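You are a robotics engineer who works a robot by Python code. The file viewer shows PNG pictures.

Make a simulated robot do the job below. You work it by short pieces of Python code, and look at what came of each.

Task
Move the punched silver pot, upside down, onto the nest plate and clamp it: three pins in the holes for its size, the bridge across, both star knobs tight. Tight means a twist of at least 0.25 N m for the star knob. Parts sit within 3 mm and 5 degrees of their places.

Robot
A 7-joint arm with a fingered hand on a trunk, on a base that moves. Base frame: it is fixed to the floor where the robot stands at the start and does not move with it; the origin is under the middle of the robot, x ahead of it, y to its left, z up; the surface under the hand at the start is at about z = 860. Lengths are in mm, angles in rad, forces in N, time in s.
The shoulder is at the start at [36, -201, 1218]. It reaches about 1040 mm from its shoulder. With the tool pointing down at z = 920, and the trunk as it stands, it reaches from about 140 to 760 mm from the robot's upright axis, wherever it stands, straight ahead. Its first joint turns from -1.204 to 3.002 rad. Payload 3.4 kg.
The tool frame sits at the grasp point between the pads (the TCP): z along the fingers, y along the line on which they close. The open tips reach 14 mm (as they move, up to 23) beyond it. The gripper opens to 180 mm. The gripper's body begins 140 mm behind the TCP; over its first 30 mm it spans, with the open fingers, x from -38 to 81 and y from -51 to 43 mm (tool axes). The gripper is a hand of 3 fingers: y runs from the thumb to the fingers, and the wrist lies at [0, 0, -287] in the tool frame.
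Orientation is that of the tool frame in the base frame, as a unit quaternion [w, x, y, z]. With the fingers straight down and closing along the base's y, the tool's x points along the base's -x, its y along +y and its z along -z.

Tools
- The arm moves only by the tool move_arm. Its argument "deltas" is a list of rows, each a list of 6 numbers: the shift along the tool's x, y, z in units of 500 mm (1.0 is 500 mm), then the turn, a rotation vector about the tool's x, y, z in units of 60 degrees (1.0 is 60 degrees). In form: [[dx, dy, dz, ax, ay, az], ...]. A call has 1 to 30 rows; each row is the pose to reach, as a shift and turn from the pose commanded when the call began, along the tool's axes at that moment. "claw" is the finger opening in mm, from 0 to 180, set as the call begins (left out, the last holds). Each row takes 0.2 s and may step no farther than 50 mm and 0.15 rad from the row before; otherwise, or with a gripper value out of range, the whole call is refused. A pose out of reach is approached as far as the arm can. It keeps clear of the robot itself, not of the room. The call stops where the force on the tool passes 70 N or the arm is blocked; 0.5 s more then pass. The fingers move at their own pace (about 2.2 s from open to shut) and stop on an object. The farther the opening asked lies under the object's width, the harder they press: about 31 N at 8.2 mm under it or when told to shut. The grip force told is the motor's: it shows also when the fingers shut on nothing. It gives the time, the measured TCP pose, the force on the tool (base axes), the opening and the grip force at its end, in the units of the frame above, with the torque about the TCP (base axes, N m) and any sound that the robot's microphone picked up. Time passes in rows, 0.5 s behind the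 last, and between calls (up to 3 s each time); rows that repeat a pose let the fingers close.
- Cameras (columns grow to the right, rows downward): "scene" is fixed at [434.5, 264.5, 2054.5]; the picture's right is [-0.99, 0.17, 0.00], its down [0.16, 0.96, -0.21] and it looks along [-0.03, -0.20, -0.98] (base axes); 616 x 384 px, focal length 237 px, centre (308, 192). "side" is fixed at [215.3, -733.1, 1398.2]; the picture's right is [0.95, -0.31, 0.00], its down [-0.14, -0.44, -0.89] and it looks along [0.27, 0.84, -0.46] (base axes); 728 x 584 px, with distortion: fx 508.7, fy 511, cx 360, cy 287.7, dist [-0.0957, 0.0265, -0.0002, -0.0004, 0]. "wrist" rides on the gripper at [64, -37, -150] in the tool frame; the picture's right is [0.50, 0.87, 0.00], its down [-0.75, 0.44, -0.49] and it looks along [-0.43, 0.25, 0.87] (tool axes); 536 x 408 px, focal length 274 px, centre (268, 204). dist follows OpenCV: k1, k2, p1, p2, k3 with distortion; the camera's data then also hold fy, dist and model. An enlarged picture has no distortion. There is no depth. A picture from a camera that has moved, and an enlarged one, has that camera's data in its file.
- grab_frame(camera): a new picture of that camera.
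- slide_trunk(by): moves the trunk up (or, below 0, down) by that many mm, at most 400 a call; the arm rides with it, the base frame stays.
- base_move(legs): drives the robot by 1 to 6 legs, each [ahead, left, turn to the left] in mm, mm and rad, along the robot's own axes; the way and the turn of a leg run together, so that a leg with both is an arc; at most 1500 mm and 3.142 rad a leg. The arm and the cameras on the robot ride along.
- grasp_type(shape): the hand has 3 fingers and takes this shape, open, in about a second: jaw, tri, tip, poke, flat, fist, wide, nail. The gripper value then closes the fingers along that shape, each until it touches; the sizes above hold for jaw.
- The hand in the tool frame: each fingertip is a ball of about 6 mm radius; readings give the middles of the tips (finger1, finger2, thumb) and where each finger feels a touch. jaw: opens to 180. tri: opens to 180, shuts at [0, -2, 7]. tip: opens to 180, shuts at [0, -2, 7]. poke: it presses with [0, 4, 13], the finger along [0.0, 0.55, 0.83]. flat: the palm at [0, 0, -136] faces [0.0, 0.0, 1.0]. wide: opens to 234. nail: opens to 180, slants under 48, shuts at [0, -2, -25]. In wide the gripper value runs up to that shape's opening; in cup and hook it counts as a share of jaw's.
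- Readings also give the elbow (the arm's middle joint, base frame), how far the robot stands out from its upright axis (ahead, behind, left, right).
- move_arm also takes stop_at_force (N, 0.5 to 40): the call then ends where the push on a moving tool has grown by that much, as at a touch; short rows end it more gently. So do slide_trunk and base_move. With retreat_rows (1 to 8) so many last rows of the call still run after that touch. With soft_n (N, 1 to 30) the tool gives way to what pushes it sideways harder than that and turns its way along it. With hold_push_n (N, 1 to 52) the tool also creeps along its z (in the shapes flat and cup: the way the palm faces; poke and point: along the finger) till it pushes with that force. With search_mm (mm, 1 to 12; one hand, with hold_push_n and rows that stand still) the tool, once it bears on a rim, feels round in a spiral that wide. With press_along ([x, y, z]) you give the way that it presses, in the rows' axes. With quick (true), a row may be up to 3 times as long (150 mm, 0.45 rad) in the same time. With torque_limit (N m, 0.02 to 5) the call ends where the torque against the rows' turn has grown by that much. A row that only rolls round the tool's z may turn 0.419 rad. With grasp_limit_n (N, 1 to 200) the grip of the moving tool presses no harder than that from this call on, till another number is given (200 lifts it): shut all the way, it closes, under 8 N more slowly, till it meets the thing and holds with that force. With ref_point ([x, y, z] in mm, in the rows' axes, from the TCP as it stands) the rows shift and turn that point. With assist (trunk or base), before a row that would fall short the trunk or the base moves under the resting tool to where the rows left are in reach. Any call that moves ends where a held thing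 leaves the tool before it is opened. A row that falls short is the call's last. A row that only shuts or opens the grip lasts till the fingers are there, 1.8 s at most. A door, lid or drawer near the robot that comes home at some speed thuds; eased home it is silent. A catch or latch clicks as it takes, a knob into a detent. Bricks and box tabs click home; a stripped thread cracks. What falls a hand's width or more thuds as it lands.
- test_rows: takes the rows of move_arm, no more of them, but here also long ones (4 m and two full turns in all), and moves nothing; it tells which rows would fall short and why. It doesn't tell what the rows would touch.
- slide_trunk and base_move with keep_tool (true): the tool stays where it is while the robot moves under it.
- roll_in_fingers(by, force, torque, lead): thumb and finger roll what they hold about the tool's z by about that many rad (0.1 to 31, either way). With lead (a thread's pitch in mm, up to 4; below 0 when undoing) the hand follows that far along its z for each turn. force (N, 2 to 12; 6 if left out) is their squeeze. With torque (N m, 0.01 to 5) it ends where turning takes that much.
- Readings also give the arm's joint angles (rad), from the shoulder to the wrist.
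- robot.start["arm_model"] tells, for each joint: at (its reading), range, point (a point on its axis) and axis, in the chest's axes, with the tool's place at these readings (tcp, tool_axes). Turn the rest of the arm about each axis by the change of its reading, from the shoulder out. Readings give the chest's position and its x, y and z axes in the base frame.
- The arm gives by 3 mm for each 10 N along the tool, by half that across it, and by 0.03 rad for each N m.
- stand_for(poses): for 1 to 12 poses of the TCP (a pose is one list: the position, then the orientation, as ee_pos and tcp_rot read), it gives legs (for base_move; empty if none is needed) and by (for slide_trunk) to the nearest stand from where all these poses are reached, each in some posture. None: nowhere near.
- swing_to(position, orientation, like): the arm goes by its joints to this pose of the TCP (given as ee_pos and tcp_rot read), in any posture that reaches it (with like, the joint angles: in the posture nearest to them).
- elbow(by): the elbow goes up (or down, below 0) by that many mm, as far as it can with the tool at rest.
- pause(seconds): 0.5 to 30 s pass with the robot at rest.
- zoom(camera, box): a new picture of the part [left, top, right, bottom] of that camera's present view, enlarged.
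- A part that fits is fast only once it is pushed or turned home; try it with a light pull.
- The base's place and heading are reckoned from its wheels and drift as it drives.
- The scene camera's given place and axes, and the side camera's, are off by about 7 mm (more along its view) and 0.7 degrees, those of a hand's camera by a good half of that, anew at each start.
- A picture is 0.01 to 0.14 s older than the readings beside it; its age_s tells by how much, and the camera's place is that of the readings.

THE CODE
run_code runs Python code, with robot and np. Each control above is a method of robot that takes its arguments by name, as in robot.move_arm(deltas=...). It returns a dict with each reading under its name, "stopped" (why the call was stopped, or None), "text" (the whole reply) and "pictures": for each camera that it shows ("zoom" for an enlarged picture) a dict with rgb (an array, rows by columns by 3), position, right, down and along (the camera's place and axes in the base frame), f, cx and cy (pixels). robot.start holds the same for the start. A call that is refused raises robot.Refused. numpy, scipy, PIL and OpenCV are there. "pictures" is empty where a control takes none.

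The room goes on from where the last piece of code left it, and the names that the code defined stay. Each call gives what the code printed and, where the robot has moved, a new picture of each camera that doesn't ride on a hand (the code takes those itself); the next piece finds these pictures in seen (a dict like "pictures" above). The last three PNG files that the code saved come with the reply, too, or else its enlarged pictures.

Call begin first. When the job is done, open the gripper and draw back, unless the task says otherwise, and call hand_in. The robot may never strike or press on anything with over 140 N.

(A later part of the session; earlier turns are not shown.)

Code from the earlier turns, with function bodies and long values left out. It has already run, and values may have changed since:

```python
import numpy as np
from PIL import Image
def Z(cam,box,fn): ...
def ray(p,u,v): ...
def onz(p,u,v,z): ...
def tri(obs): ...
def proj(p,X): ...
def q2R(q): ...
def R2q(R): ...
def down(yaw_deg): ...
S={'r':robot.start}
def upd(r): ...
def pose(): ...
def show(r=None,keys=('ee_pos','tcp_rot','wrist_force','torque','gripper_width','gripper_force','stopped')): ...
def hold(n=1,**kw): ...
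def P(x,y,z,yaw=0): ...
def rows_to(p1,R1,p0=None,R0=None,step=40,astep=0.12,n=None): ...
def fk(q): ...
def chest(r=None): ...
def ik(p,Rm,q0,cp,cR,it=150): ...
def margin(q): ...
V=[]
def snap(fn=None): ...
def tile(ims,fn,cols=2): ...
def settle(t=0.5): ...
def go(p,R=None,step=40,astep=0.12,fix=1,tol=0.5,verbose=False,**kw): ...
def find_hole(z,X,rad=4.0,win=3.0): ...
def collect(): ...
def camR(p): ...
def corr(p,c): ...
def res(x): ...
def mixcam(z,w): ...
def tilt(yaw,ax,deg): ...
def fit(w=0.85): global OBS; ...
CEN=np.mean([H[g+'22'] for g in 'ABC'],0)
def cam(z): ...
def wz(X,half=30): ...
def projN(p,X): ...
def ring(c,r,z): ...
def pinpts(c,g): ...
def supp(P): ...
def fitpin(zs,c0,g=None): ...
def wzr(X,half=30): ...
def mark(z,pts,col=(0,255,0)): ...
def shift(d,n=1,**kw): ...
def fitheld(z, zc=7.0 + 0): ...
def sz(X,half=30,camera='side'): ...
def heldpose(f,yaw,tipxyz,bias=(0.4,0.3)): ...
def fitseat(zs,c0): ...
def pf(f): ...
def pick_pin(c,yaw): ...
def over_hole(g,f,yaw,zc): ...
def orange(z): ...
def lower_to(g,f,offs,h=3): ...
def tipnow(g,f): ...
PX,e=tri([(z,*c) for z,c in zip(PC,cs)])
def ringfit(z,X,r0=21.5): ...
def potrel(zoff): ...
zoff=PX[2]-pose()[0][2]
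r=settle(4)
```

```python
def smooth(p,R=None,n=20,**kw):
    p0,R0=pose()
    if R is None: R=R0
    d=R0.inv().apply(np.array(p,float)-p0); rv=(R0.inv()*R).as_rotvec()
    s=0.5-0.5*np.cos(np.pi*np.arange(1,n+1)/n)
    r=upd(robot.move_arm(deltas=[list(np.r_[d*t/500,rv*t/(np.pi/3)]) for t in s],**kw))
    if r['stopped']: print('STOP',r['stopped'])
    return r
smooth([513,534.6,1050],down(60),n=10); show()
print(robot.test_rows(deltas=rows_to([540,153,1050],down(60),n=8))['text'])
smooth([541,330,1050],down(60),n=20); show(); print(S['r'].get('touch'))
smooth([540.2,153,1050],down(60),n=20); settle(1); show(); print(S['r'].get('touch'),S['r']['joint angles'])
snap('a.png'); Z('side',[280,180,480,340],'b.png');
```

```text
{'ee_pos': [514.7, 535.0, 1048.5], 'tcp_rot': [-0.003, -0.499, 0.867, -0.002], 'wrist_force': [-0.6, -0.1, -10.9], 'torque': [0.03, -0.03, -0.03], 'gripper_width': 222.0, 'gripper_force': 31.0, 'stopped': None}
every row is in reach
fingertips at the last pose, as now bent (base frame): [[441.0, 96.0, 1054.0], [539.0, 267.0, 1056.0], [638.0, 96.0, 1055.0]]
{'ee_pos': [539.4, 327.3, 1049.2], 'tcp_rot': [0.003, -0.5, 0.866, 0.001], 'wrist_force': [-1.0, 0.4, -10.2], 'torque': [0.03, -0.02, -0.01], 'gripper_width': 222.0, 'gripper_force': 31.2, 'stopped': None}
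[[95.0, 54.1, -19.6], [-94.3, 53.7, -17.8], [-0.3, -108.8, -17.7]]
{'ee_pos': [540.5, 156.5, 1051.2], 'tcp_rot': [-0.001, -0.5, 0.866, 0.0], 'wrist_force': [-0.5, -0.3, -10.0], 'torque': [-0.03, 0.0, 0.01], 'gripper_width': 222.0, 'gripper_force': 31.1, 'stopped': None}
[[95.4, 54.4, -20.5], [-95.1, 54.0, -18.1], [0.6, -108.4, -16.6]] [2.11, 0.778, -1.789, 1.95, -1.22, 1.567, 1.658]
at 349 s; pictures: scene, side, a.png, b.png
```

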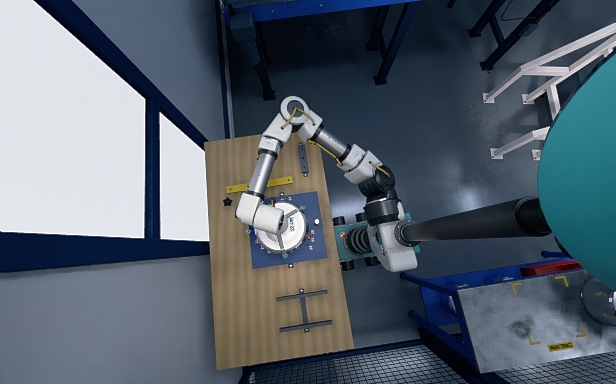

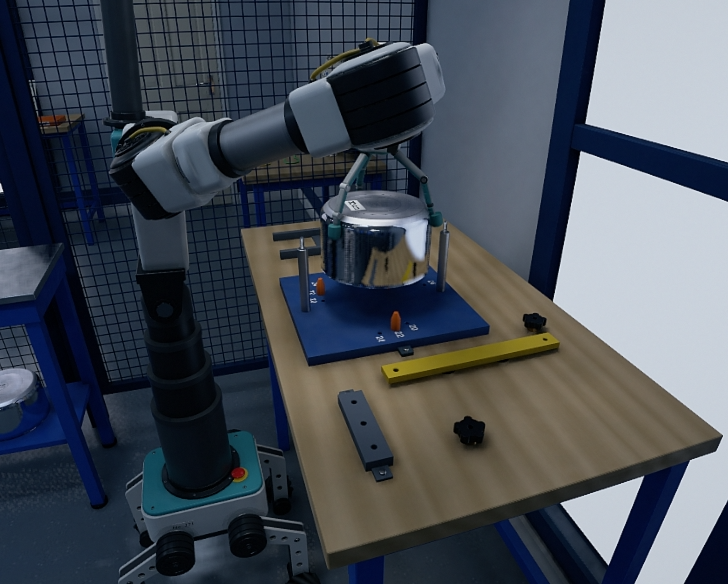

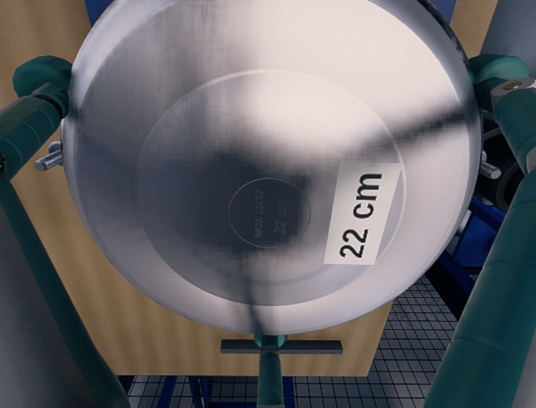

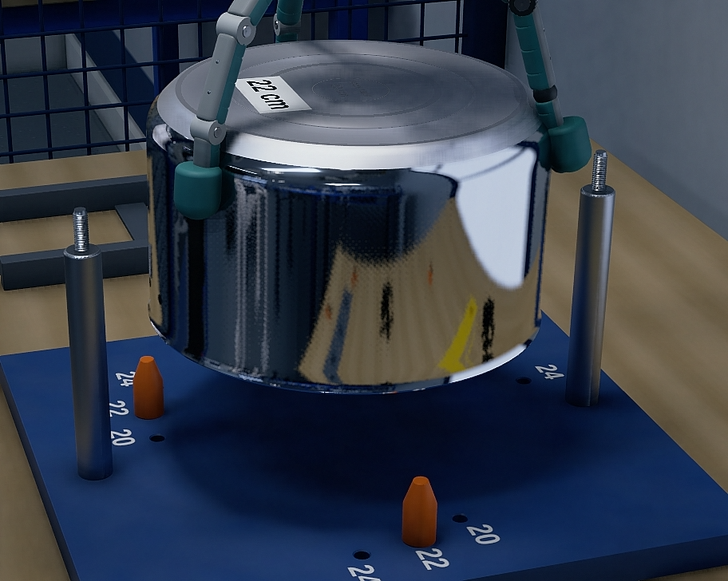

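```python
smooth([540.2,152.5,1012],down(60),n=8,stop_at_force=5); settle(1); show()
e=pose()[0]-[540.2,152.5,1012]
if np.linalg.norm(e[:2])>1: shift(-0.7*e); settle(1); show()
Z('side',[290,230,460,345],'a.png');
```

```text
{'ee_pos': [539.7, 152.0, 1010.3], 'tcp_rot': [-0.001, -0.5, 0.866, 0.0], 'wrist_force': [-0.5, -0.1, -10.8], 'torque': [-0.02, 0.02, -0.02], 'gripper_width': 222.0, 'gripper_force': 30.4, 'stopped': None}
at 353 s; pictures: scene, side, a.png
```

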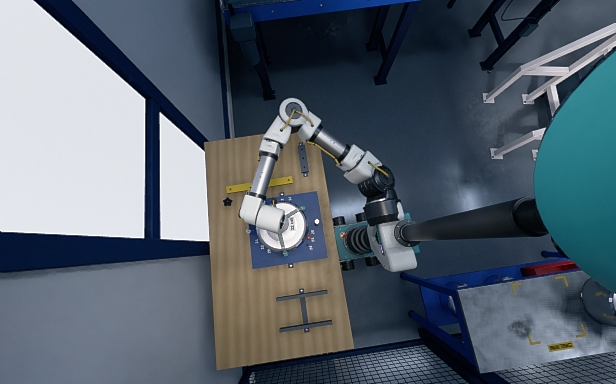

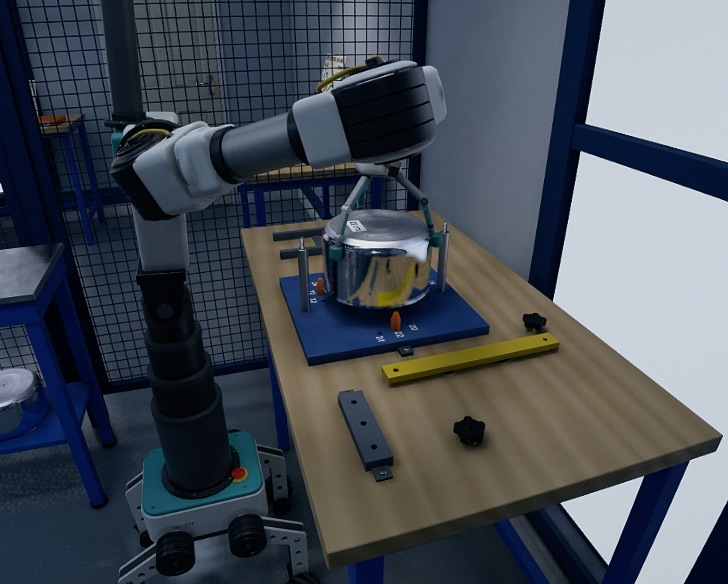

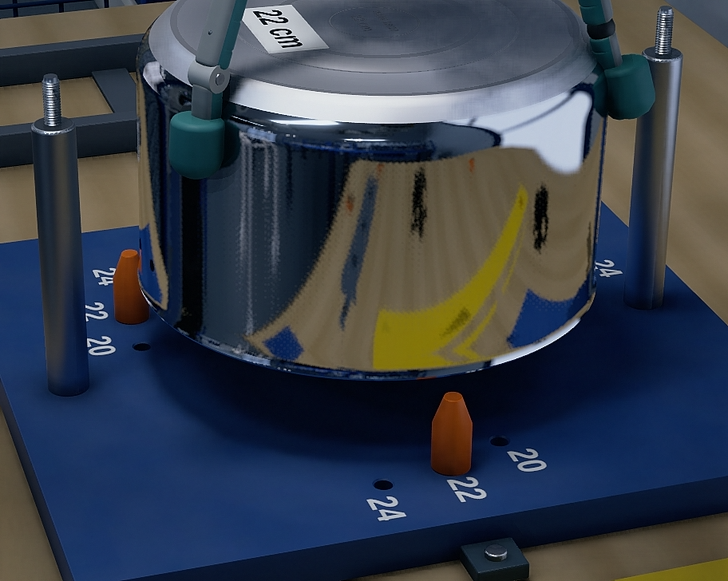

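```python
r=shift([0.3,0.3,-24],n=10,stop_at_force=5); show()
if not r['stopped']:
    r=shift([0,0,-24],n=12,stop_at_force=9); show()
r=settle(1); print(r.get('mean force'),r['torque'])
Z('side',[290,230,460,345],'a.png');
```

```text
{'ee_pos': [540.6, 153.0, 986.9], 'tcp_rot': [-0.001, -0.5, 0.866, 0.0], 'wrist_force': [-1.2, 1.0, -11.5], 'torque': [0.02, 0.01, 0.01], 'gripper_width': 222.0, 'gripper_force': 30.2, 'stopped': None}
{'ee_pos': [541.4, 152.2, 969.3], 'tcp_rot': [0.008, -0.5, 0.866, -0.003], 'wrist_force': [-1.2, -0.1, -6.6], 'torque': [-0.07, -0.36, -0.02], 'gripper_width': 222.0, 'gripper_force': 31.3, 'stopped': "stopped in row 12: the force on the tool changed by as much as was asked; the commanded pose now lies on the row's line, as far along as the tool got"}
[-0.33, 0.23, -7.02] [0.04, -0.41, 0.0]
at 360 s; pictures: scene, side, a.png
```

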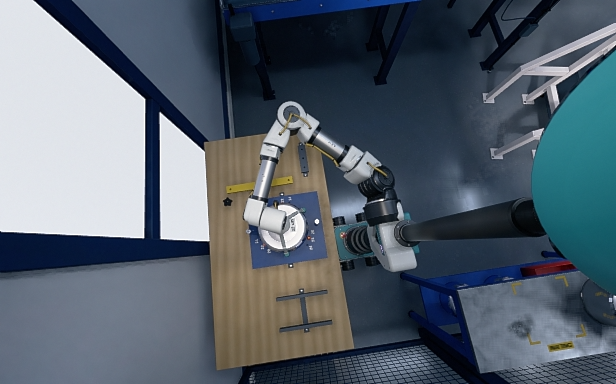

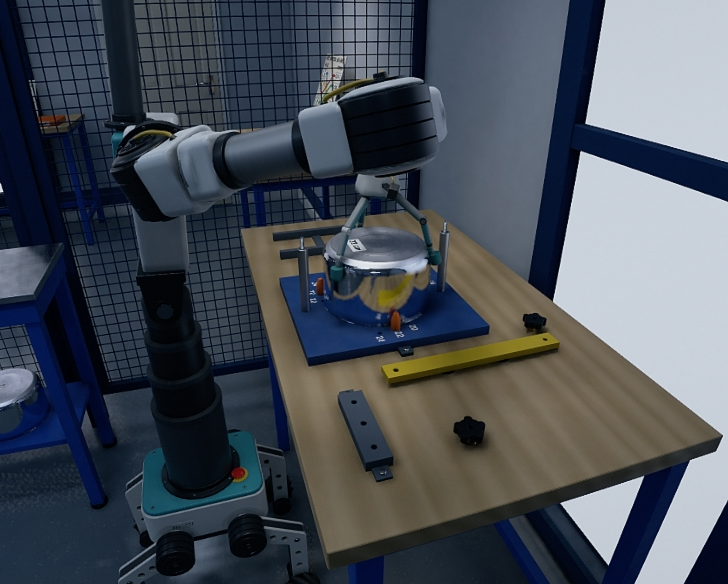

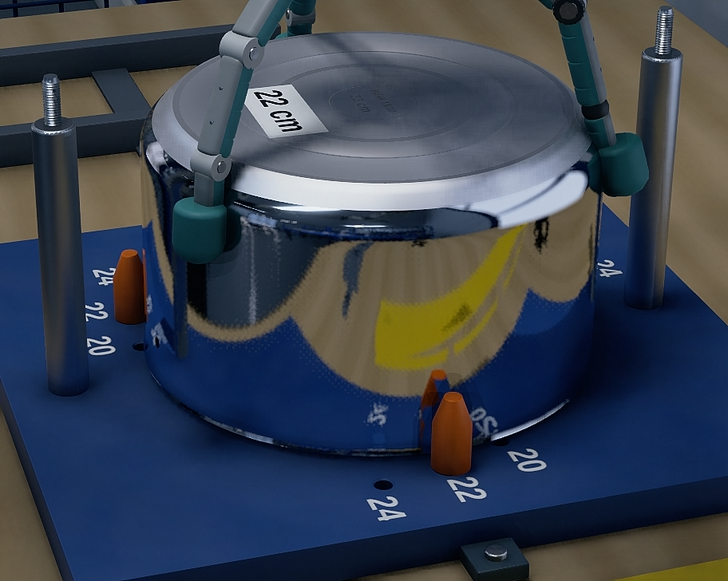

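```python
for k in range(4):
    shift([0,0,-1.5],n=2); r=settle(0.6); print(r['ee_pos'],r.get('mean force'),r['torque'])
    if r['mean force'][2]>-1.5: break
hold(5,claw=234); show(); print(S['r'].get('touch'))
r=shift([0,0,60],n=8,stop_at_force=5); show()
Z('side',[290,230,460,345],'a.png');
```

```text
[542.8, 152.8, 969.5] [-0.55, 0.55, -5.35] [0.06, -0.53, 0.08]
[542.5, 152.9, 968.9] [-1.7, -0.27, -1.24] [0.07, -0.6, 0.01]
{'ee_pos': [540.5, 153.3, 969.7], 'tcp_rot': [0.009, -0.501, 0.866, -0.003], 'wrist_force': [-0.1, 0.9, -0.5], 'torque': [0.0, -0.02, 0.0], 'gripper_width': 233.9, 'gripper_force': 0.0, 'stopped': None}
None
{'ee_pos': [540.0, 153.8, 1026.0], 'tcp_rot': [-0.001, -0.5, 0.866, 0.0], 'wrist_force': [0.5, 0.0, 0.1], 'torque': [0.0, 0.01, 0.0], 'gripper_width': 233.9, 'gripper_force': 0.1, 'stopped': None}
at 369 s; pictures: scene, side, a.png
```

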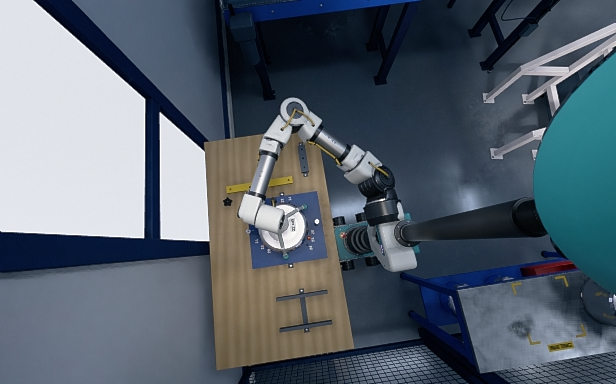

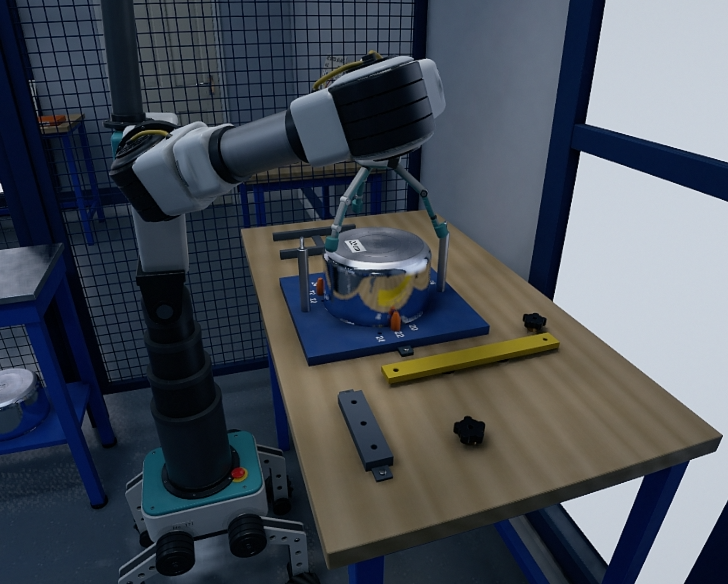

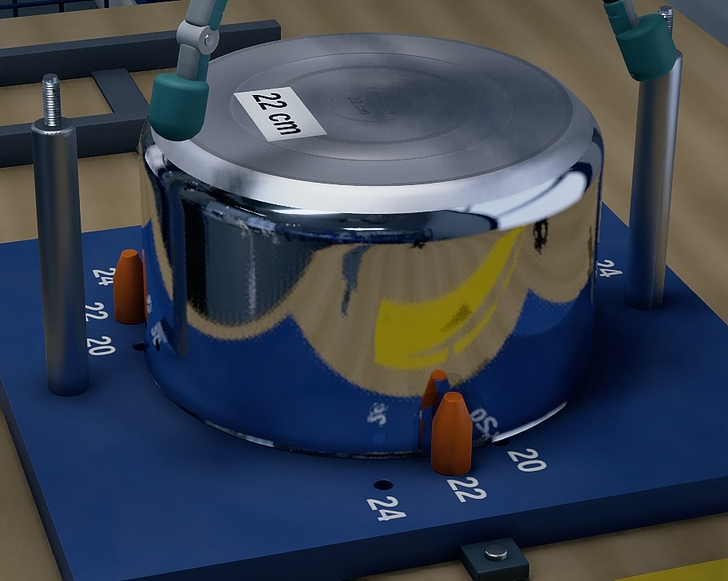

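```python
go([540,153,1110],down(60),fix=0)
upd(robot.grasp_type(shape='jaw'))
XP=np.array([538.9,153.3,1009.5]); zz=[]
for yaw in (60,150):
    go([540,153,1110],down(yaw),fix=0); settle(); snap(); z=wz(XP,45); c,s_=ringfit(z,XP,20.6); print(c,c[:2]-CEN[:2],s_); zz.append(mark(z,ring(c,c[2],XP[2])))
tile(zz,'a.png')
go([560,0,1110],down(60),fix=0); go([590,-130,1020],down(60),fix=0); settle(); snap('b.png')
BR={'n':np.array([455,-92,880.]),'f':np.array([755,-98,880.])}; BZ={'n':[],'f':[]}
for k in 'nf': BZ[k].append(wz(BR[k],40))
go([560,-90,1000],down(180),fix=0); settle(); snap(); BZ['n'].append(wz(BR['n'],40))
go([680,-90,1000],down(0),fix=0); settle(); snap(); BZ['f'].append(wz(BR['f'],40))
tile([z['rgb'] for z in BZ['n']+BZ['f']],'c.png')
```

```text
[538.06 153.27  20.54] [-0.82 -0.01] 0.09892158210277557
[540.58 151.4   20.41] [ 1.71 -1.88] 0.09226871281862259
at 396 s; pictures: scene, side, a.png, b.png, c.png
```

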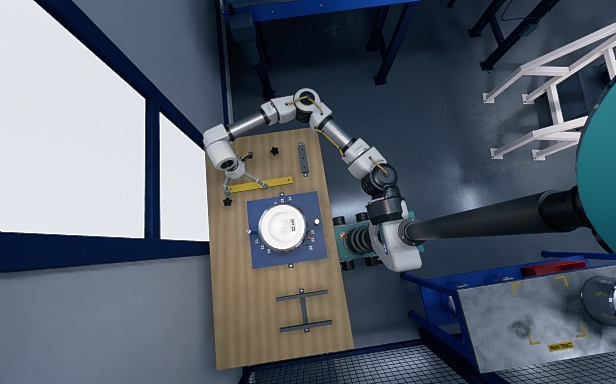

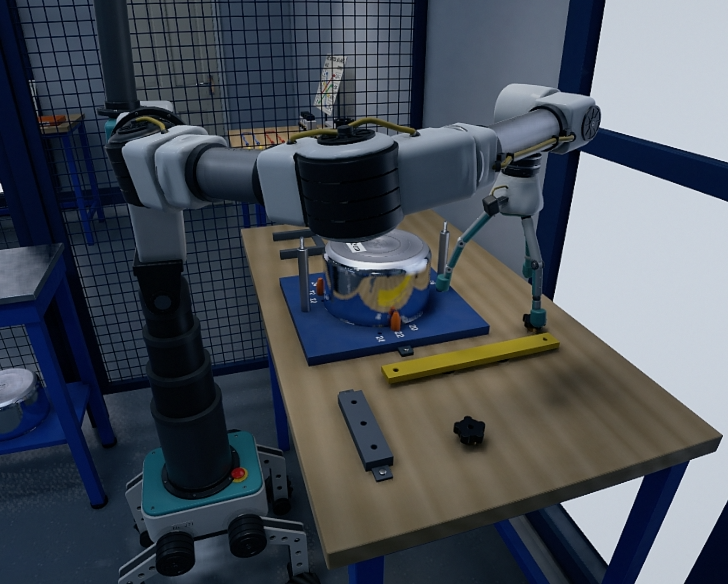

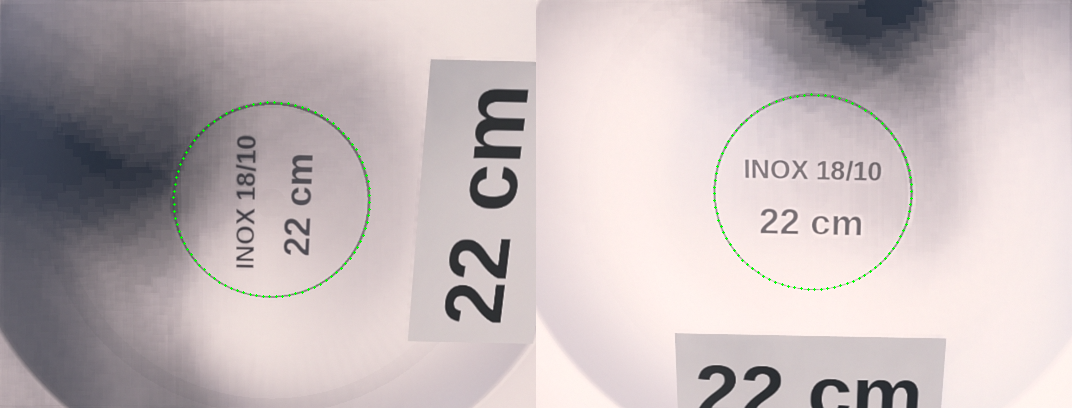

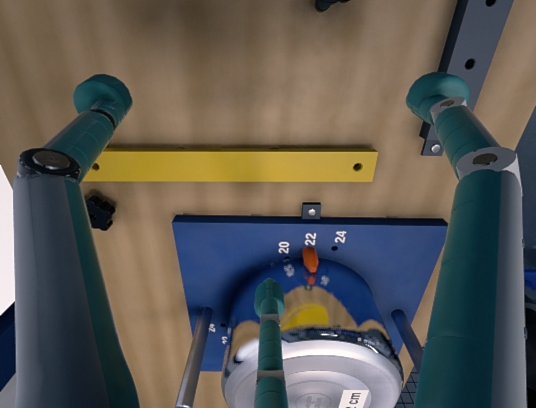

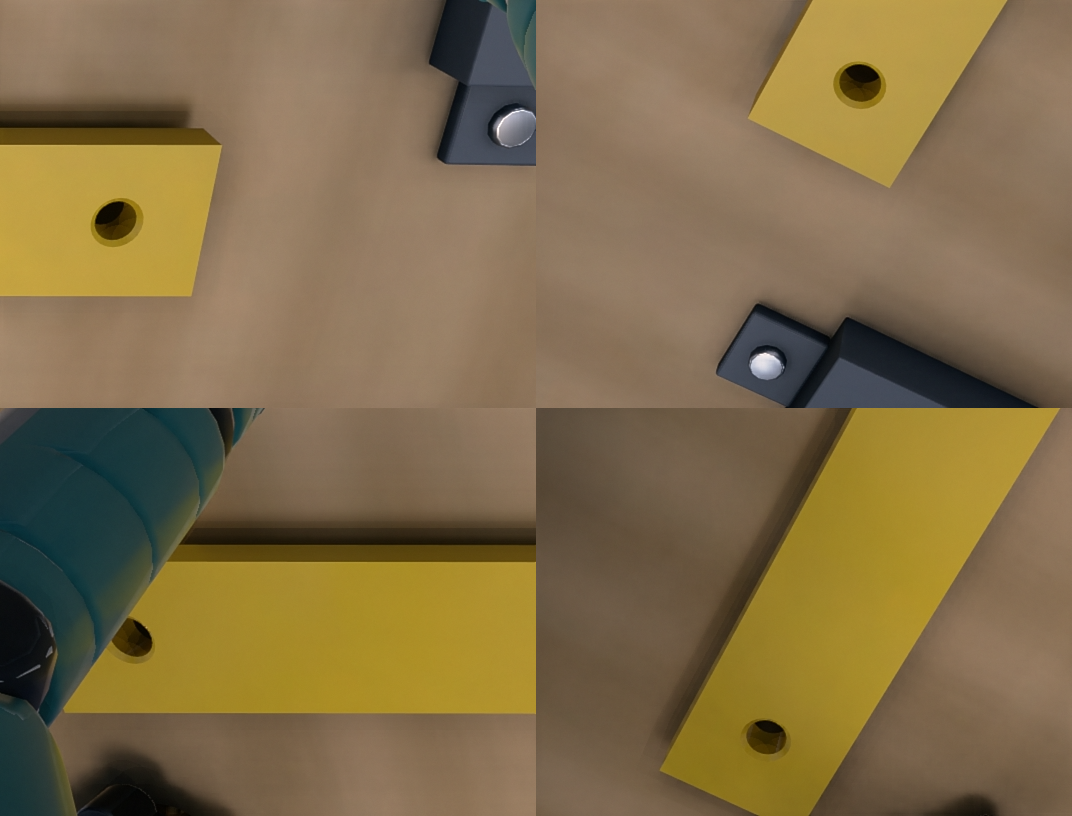

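```python
print('hole n',tri([(BZ['n'][0],117,222),(BZ['n'][1],860-536,85)]))
print('hole f',tri([(BZ['f'][0],131,639-408),(BZ['f'][1],766.5-536,738-408)]))
print('c n -y',tri([(BZ['n'][0],222,145),(BZ['n'][1],890.5-536,188)]))
print('c n +y',tri([(BZ['n'][0],192,296),(BZ['n'][1],749-536,118)]))
for zt in (882,884):
  print(zt,'hn',onz(BZ['n'][0],117,222,zt),onz(BZ['n'][1],860-536,85,zt),'hf',onz(BZ['f'][1],766.5-536,738-408,zt),onz(BZ['f'][0],131,639-408,zt))
  print('  f corners',onz(BZ['f'][1],660-536,771-408,zt),onz(BZ['f'][0],65,712-408,zt))
Z('side',[375,305,570,395],'a.png')
Z('side',[445,405,495,455],'b.png')
```

```text
hole n (array([489.38, -89.26, 882.35]), [0.64, 0.64])
hole f (array([789.  , -91.42, 878.61]), [0.41, 0.41])
c n -y (array([ 469.55, -106.88,  882.85]), [0.67, 0.67])
c n +y (array([469.96, -71.31, 882.67]), [0.77, 0.77])
882 hn [488.61 -88.87 882.  ] [489.89 -89.43 882.  ] hf [787.38 -91.91 882.  ] [786.2 -92.7 882. ]
  f corners [ 807.71 -109.89  882.  ] [807.01 -75.17 882.  ]
884 hn [489.29 -89.65 884.  ] [490.86 -89.16 884.  ] hf [786.14 -92.16 884.  ] [784.84 -93.46 884.  ]
  f corners [ 806.33 -110.01  884.  ] [805.51 -76.05 884.  ]
at 396 s; pictures: a.png, b.png
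```

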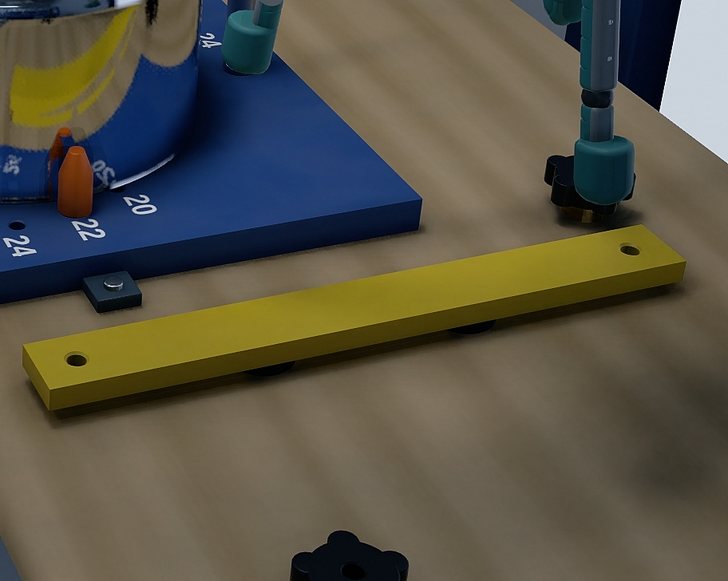

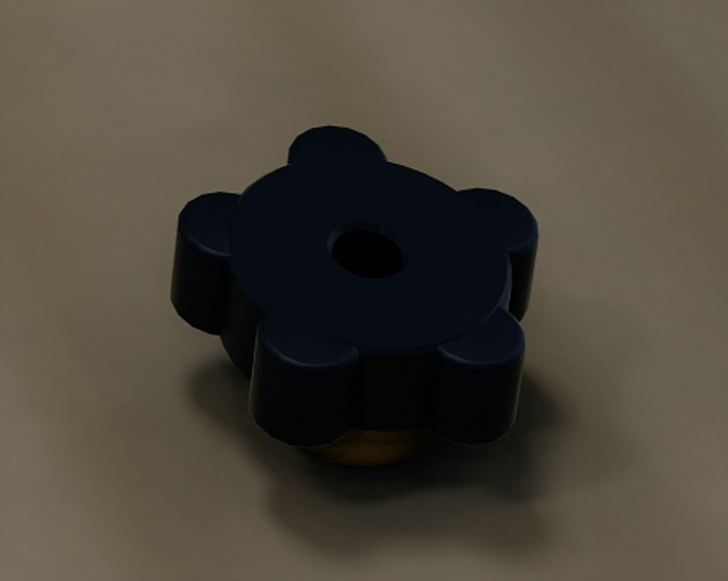

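```python
go([638.4,-80.5,940],down(-0.5),fix=0,claw=100); hold(3)
go([638.4,-80.5,905],down(-0.5),fix=1,step=15,stop_at_force=5); snap('a.png'); show(); print(S['r']['fingertips'],S['r']['joint angles'])
z=wzr(np.array([788,-91.7,881]),30); Image.fromarray(z['rgb']).save('b.png')
Image.fromarray(sz([638,-90,890],50)['rgb']).save('c.png')
```

```text
{'ee_pos': [636.7, -80.5, 905.2], 'tcp_rot': [-0.003, 0.005, 1.0, 0.0], 'wrist_force': [-0.3, 0.8, 0.7], 'torque': [0.01, -0.02, -0.02], 'gripper_width': 100.9, 'gripper_force': 0.1, 'stopped': None}
[[49.8, 28.1, 6.9], [-48.3, 28.5, 7.0], [0.6, -56.7, 7.6]] [1.639, 1.147, -1.662, 1.609, -1.567, 1.501, 2.044]
at 402 s; pictures: scene, side, a.png, b.png, c.png
```

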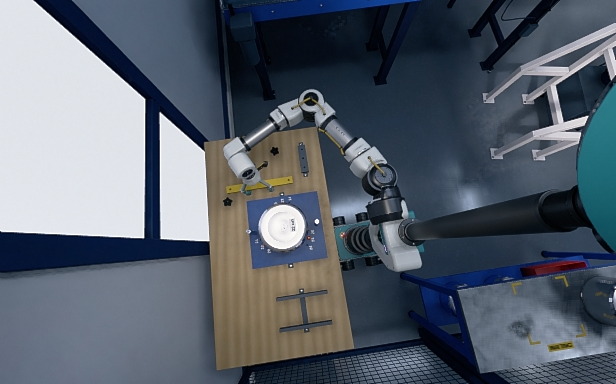

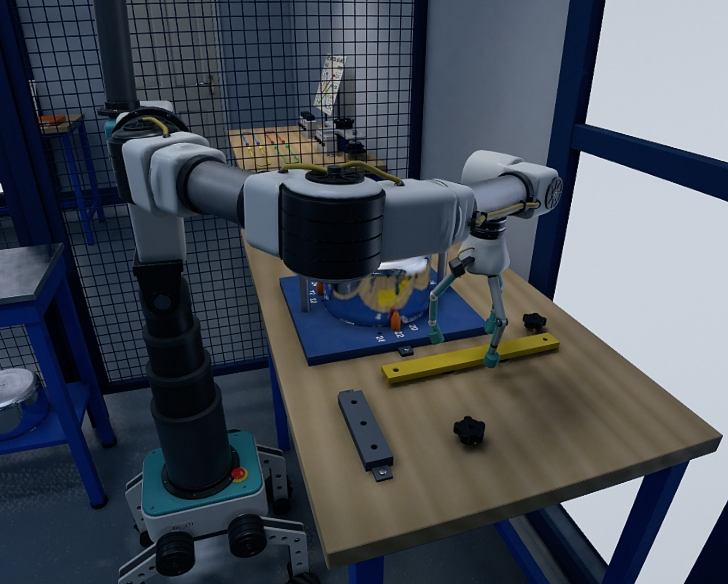

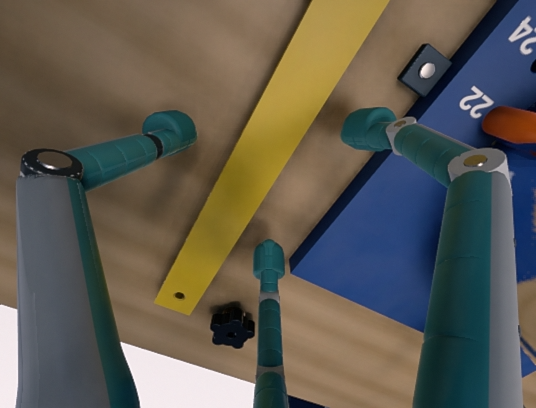

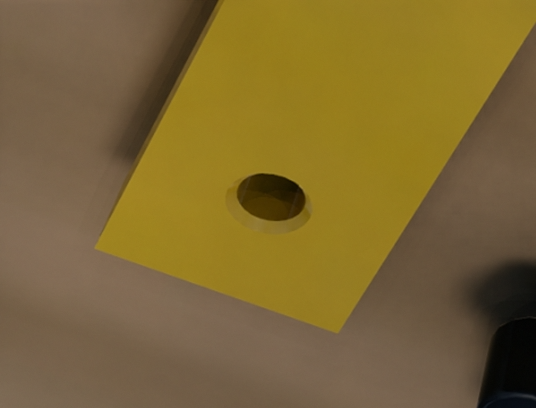

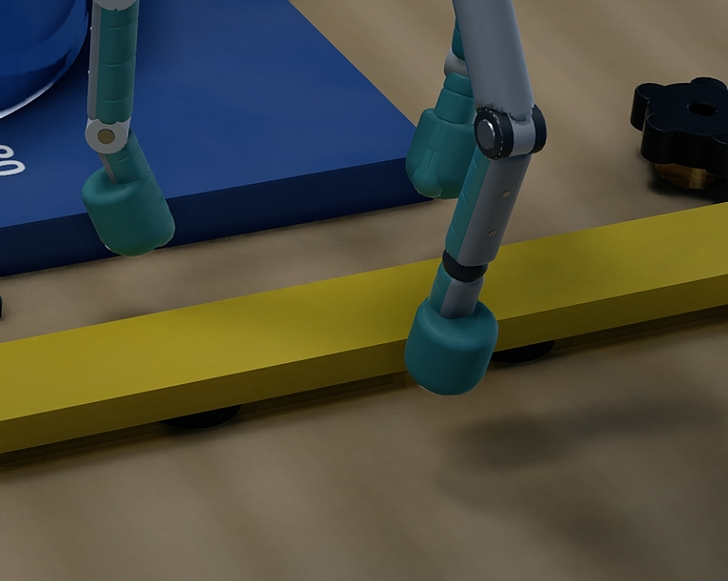

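```python
r=shift([1.5,0,-23],n=8,stop_at_force=4); show()
r=hold(12,claw=20,grasp_limit_n=7); show(); print(r['fingertips'],r.get('touch'))
r=hold(6,claw=20,grasp_limit_n=200); show(); print(r['fingertips'],r.get('touch'))
snap('a.png'); Image.fromarray(sz([638,-90,885],40)['rgb']).save('c.png')
```

```text
{'ee_pos': [637.9, -81.1, 881.2], 'tcp_rot': [-0.003, 0.005, 1.0, 0.0], 'wrist_force': [-0.2, -0.6, -0.2], 'torque': [0.01, -0.02, 0.04], 'gripper_width': 100.9, 'gripper_force': 0.0, 'stopped': None}
{'ee_pos': [638.2, -81.1, 880.7], 'tcp_rot': [-0.003, 0.005, 1.0, 0.0], 'wrist_force': [0.3, 0.0, -0.3], 'torque': [0.0, 0.02, 0.01], 'gripper_width': 42.7, 'gripper_force': 7.3, 'stopped': None}
[[19.6, 12.9, 5.9], [-18.2, 12.5, 6.8], [-0.3, -31.4, 6.9]] [[20.1, 9.2, 5.9], [-18.8, 9.0, 7.6], [-0.6, -26.9, 6.8]]
{'ee_pos': [638.7, -80.3, 880.7], 'tcp_rot': [-0.003, 0.005, 1.0, 0.001], 'wrist_force': [0.1, -0.8, -3.0], 'torque': [0.06, 0.01, 0.02], 'gripper_width': 39.5, 'gripper_force': 30.6, 'stopped': None}
[[5.6, 7.7, 1.9], [-5.5, 8.7, 2.6], [0.9, -33.6, 6.5]] [[6.0, 5.3, 3.2], [-4.8, 6.4, 4.2], [0.6, -29.6, 6.5]]
at 410 s; pictures: scene, side, a.png, c.png
```

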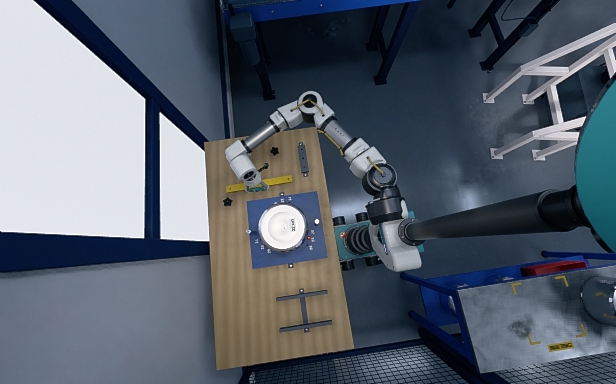

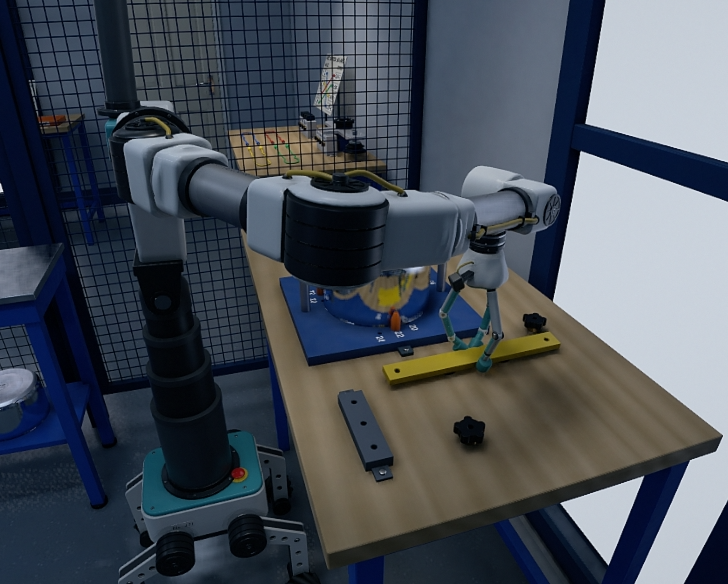

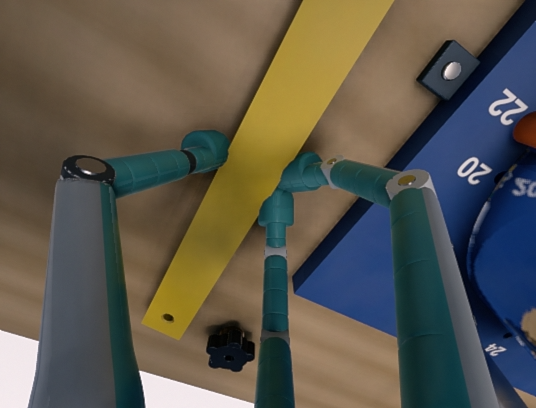

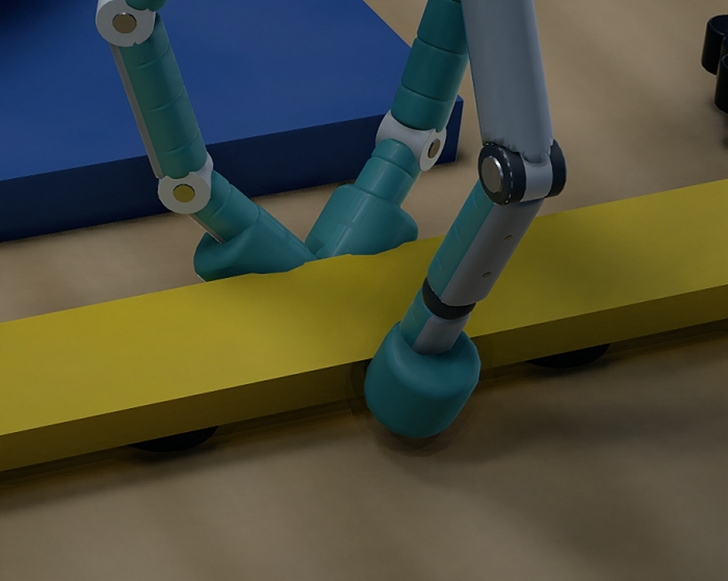

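```python
r=hold(6,claw=80); show(); print(r['fingertips'])
snap(); a=V[-1]['rgb']
r=hold(12,claw=20,grasp_limit_n=7); show(); print(r['fingertips'],r.get('touch'))
r=hold(5,claw=20,grasp_limit_n=11); show(); print(r['fingertips'],r.get('touch'))
snap(); tile([a,V[-1]['rgb']],'a.png'); Image.fromarray(sz([638,-90,885],40)['rgb']).save('c.png')
```

```text
{'ee_pos': [639.0, -82.1, 881.8], 'tcp_rot': [-0.003, 0.005, 1.0, 0.0], 'wrist_force': [0.8, 0.2, 0.0], 'torque': [-0.01, -0.02, -0.02], 'gripper_width': 80.2, 'gripper_force': 0.1, 'stopped': None}
[[39.5, 22.6, 7.3], [-39.8, 23.1, 6.5], [0.2, -47.0, 6.8]]
{'ee_pos': [639.0, -82.2, 881.6], 'tcp_rot': [-0.003, 0.005, 1.0, 0.0], 'wrist_force': [-0.2, -0.4, 0.8], 'torque': [-0.02, 0.01, 0.0], 'gripper_width': 43.3, 'gripper_force': 6.4, 'stopped': None}
[[17.0, 10.8, 5.8], [-16.8, 12.5, 6.6], [0.0, -32.3, 7.6]] [[16.6, 6.7, 5.7], [-16.5, 7.1, 6.0], [0.4, -29.0, 7.1]]
{'ee_pos': [639.0, -82.1, 881.5], 'tcp_rot': [-0.003, 0.005, 1.0, 0.0], 'wrist_force': [-0.1, -0.3, 0.8], 'torque': [-0.01, -0.03, 0.06], 'gripper_width': 42.9, 'gripper_force': 11.8, 'stopped': None}
[[15.7, 11.2, 5.4], [-15.9, 10.5, 6.2], [0.0, -32.3, 7.6]] [[15.9, 7.0, 6.4], [-16.4, 7.0, 5.4], [0.4, -28.8, 6.7]]
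at 418 s; pictures: scene, side, a.png, c.png
```

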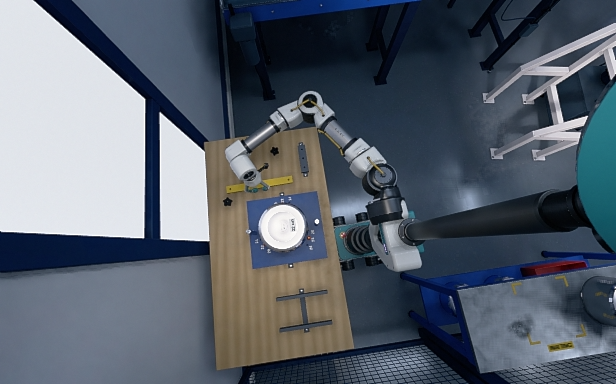

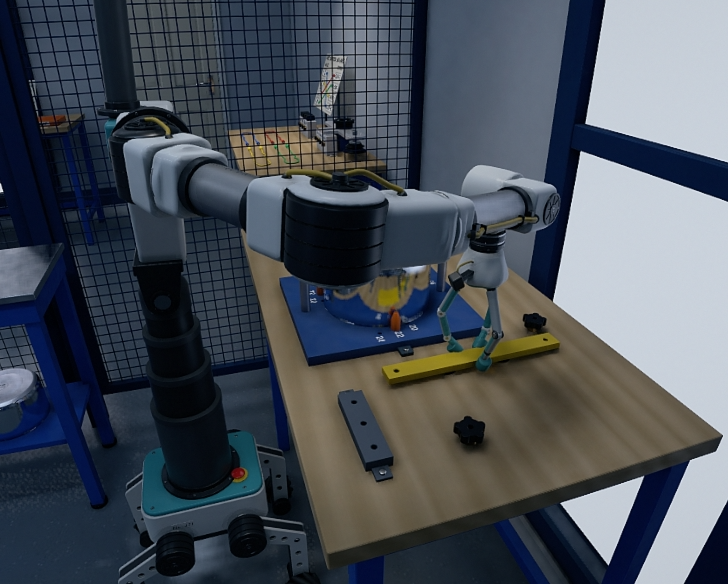

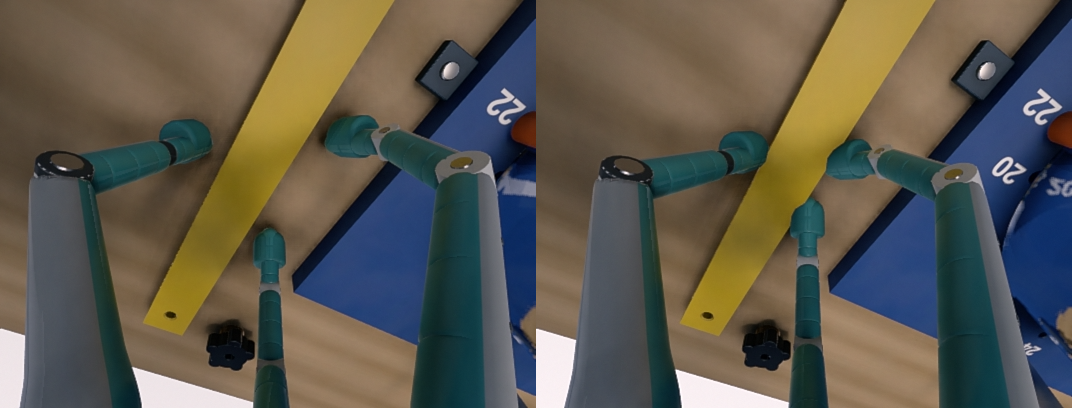

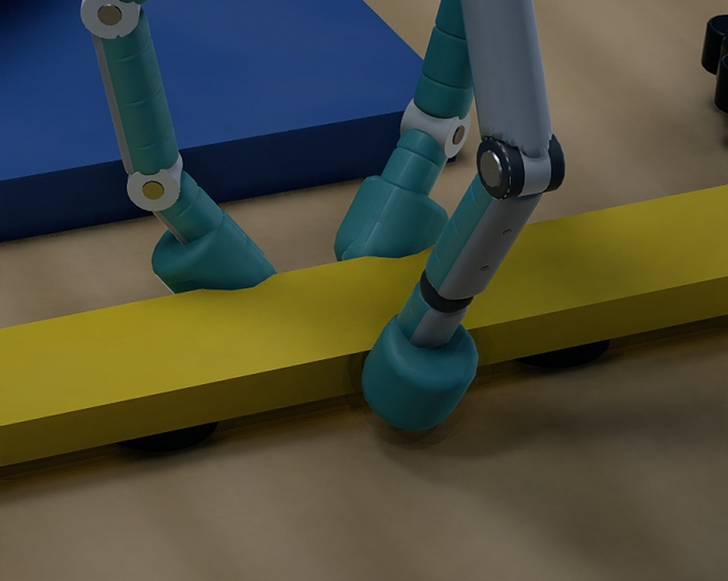

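```python
def brz():
    snap(); p0,R0=pose(); X=p0+R0.apply([-150,-11,0.5]); return wzr(X,26)
b0=brz()
r=shift([0,0,14],n=7); r=settle(1); show(); print(r['fingertips'],r.get('touch'),r['mean force']); b1=brz()
r=settle(4); print(r['fingertips'],r.get('touch'),r['mean force'],r['torque']); b2=brz()
tile([b0['rgb'],b1['rgb'],b2['rgb'],V[-1]['rgb']],'a.png'); Z('side',[375,295,570,395],'b.png');
```

```text
{'ee_pos': [637.2, -81.5, 896.2], 'tcp_rot': [-0.006, 0.005, 1.0, -0.001], 'wrist_force': [0.7, 0.5, -3.8], 'torque': [0.03, 0.01, -0.01], 'gripper_width': 42.2, 'gripper_force': 11.2, 'stopped': None}
[[15.7, 11.2, 5.4], [-17.0, 11.2, 6.1], [0.0, -32.3, 7.6]] [[16.5, 6.8, 6.4], [-16.7, 7.2, 6.3], [-0.7, -29.3, 7.1]] [0.07, 0.11, -3.94]
[[15.7, 11.2, 5.4], [-17.0, 11.2, 6.1], [0.0, -32.3, 7.6]] [[16.7, 6.8, 6.5], [-17.6, 6.7, 6.2], [-0.1, -29.7, 7.6]] [0.19, 0.04, -4.02] [0.06, -0.02, 0.0]
at 427 s; pictures: scene, side, a.png, b.png
```

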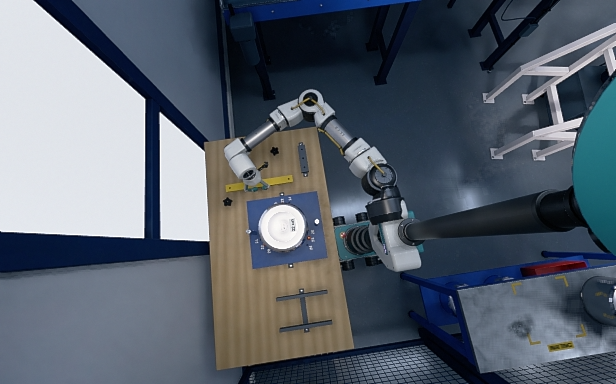

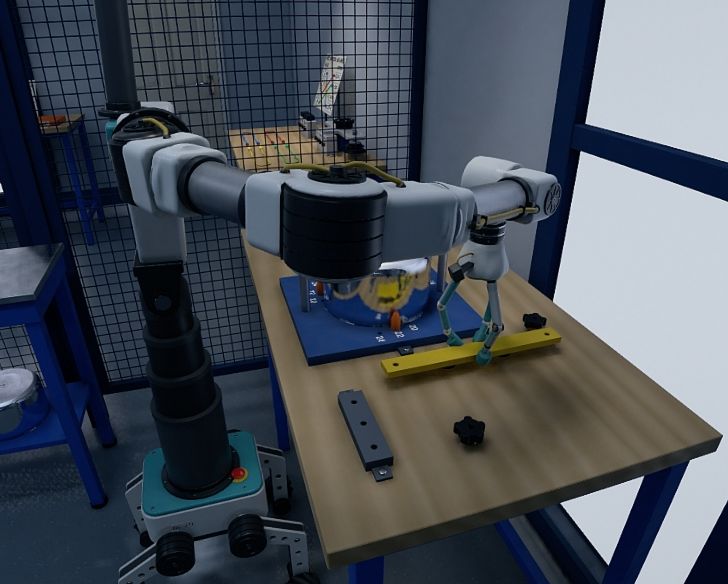

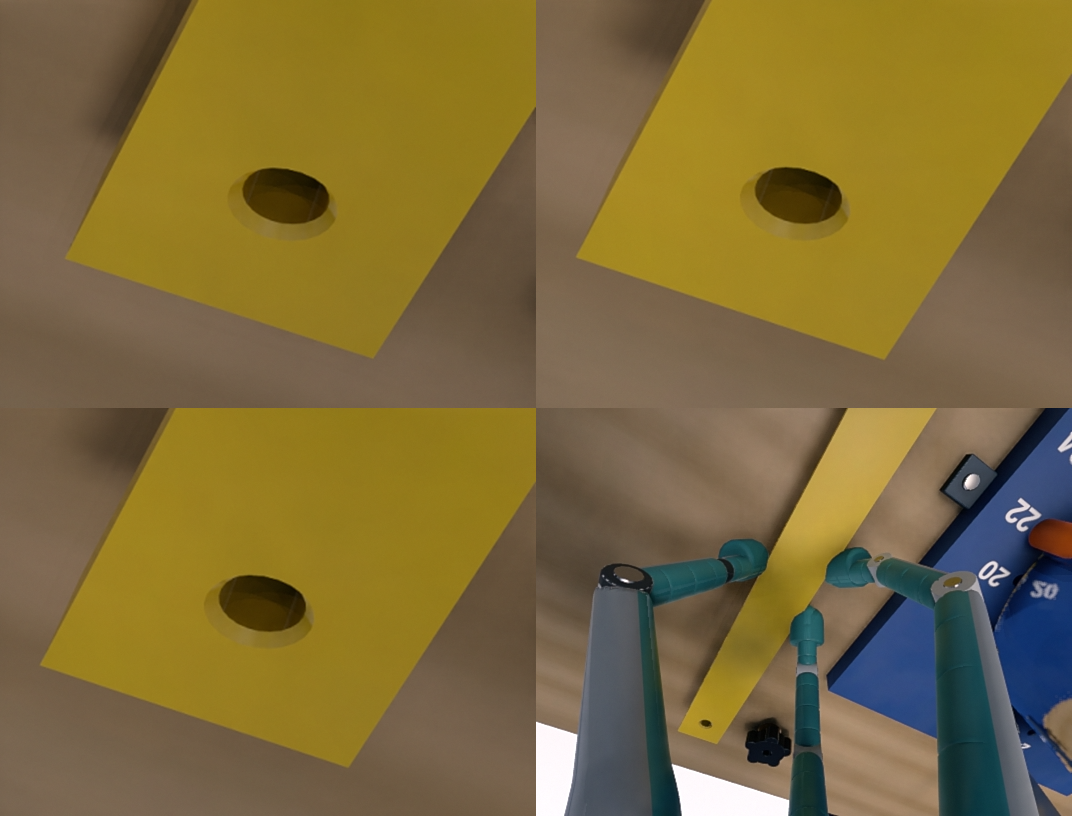

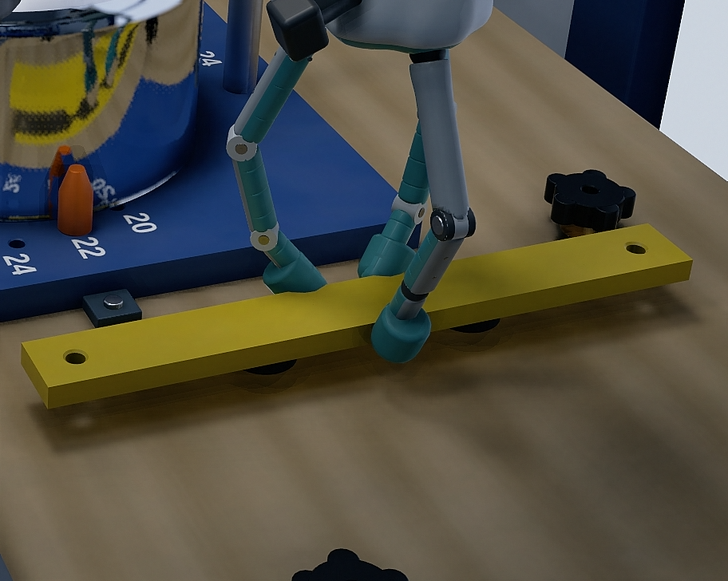

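```python
def toolcam(z):
    p0,R0=z['tcp']; q=dict(z)
    q['position']=R0.inv().apply(z['position']-p0)
    for k in ('right','down','along'): q[k]=R0.inv().apply(z[k])
    return q
def yellow(z):
    g=z['rgb'].astype(float); R,G_,B=g[...,0],g[...,1],g[...,2]
    return ((G_>1.75*B)&(G_>0.72*R)&(R>G_)&(R>40))
def edges_at(z,xs,zt):
    # profile across the bar (tool y) on the plane z_tool=zt
    from scipy.ndimage import map_coordinates,gaussian_filter1d
    q=toolcam(z); out=[]
    g=z['rgb'].astype(float); Y=(g[...,0]+g[...,1])/2-g[...,2]
    ys=np.arange(-40,20,0.05)
    for x in xs:
        uv=projN(q,np.c_[np.full(len(ys),x),ys,np.full(len(ys),zt)])
        if uv.min()<1 or uv[:,0].max()>534 or uv[:,1].max()>406: continue
        pr=map_coordinates(Y,[uv[:,1]-.5,uv[:,0]-.5],order=1); d=gaussian_filter1d(pr,4,order=1)
        a=ys[np.argmax(np.where(ys<-18,d,-9))]; b=ys[np.argmin(np.where(ys>-3,d,9))]
        out.append((x,a,b))
    return np.array(out)
def barpose(zt=0.5,fn=None):
    snap(); p0,R0=pose()
    zf=wzr(p0+R0.apply([-145,-11,zt]),40); zn=wzr(p0+R0.apply([50,-11,zt]),70)
    ef=edges_at(zf,np.arange(-165,-110,5),zt); en=edges_at(zn,np.arange(32,75,4),zt)
    print('far',ef.mean(0),(ef[:,2]-ef[:,1]).mean(),'near',en.mean(0),(en[:,2]-en[:,1]).mean())
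    E=np.vstack([ef,en]); k=np.polyfit(E[:,0],(E[:,1]+E[:,2])/2,1); print('centre line',k[0]*1000,k[1],'y at -150,+150',np.polyval(k,[-150,150]))
    if fn: tile([zf['rgb'],zn['rgb']],fn)
    return k,zf,zn
k,zf,zn=barpose(0.5,'a.png')
q=toolcam(b2); print(onz(q,259,612-408,0.5),onz(q,40,665-408,0.5),onz(q,349,767-408,0.5))
q=toolcam(b0); print(onz(q,282,204,0.5),onz(q,66,258,0.5),onz(q,374,358,0.5))
```

```text
far [-140.    -29.1     6.95] 36.05454545454341 near [ 50.   -27.33   8.36] 35.68999999999797
centre line 8.420344536012323 -9.897278175361077 y at -150,+150 [-11.16  -8.63]
[-150.6   -11.17    0.5 ] [-170.78  -29.34    0.5 ] [-170.85    6.72    0.5 ]
[-150.17   -9.87    0.5 ] [-170.35  -27.69    0.5 ] [-170.12    8.24    0.5 ]
at 427 s; pictures: scene, side, a.png
```

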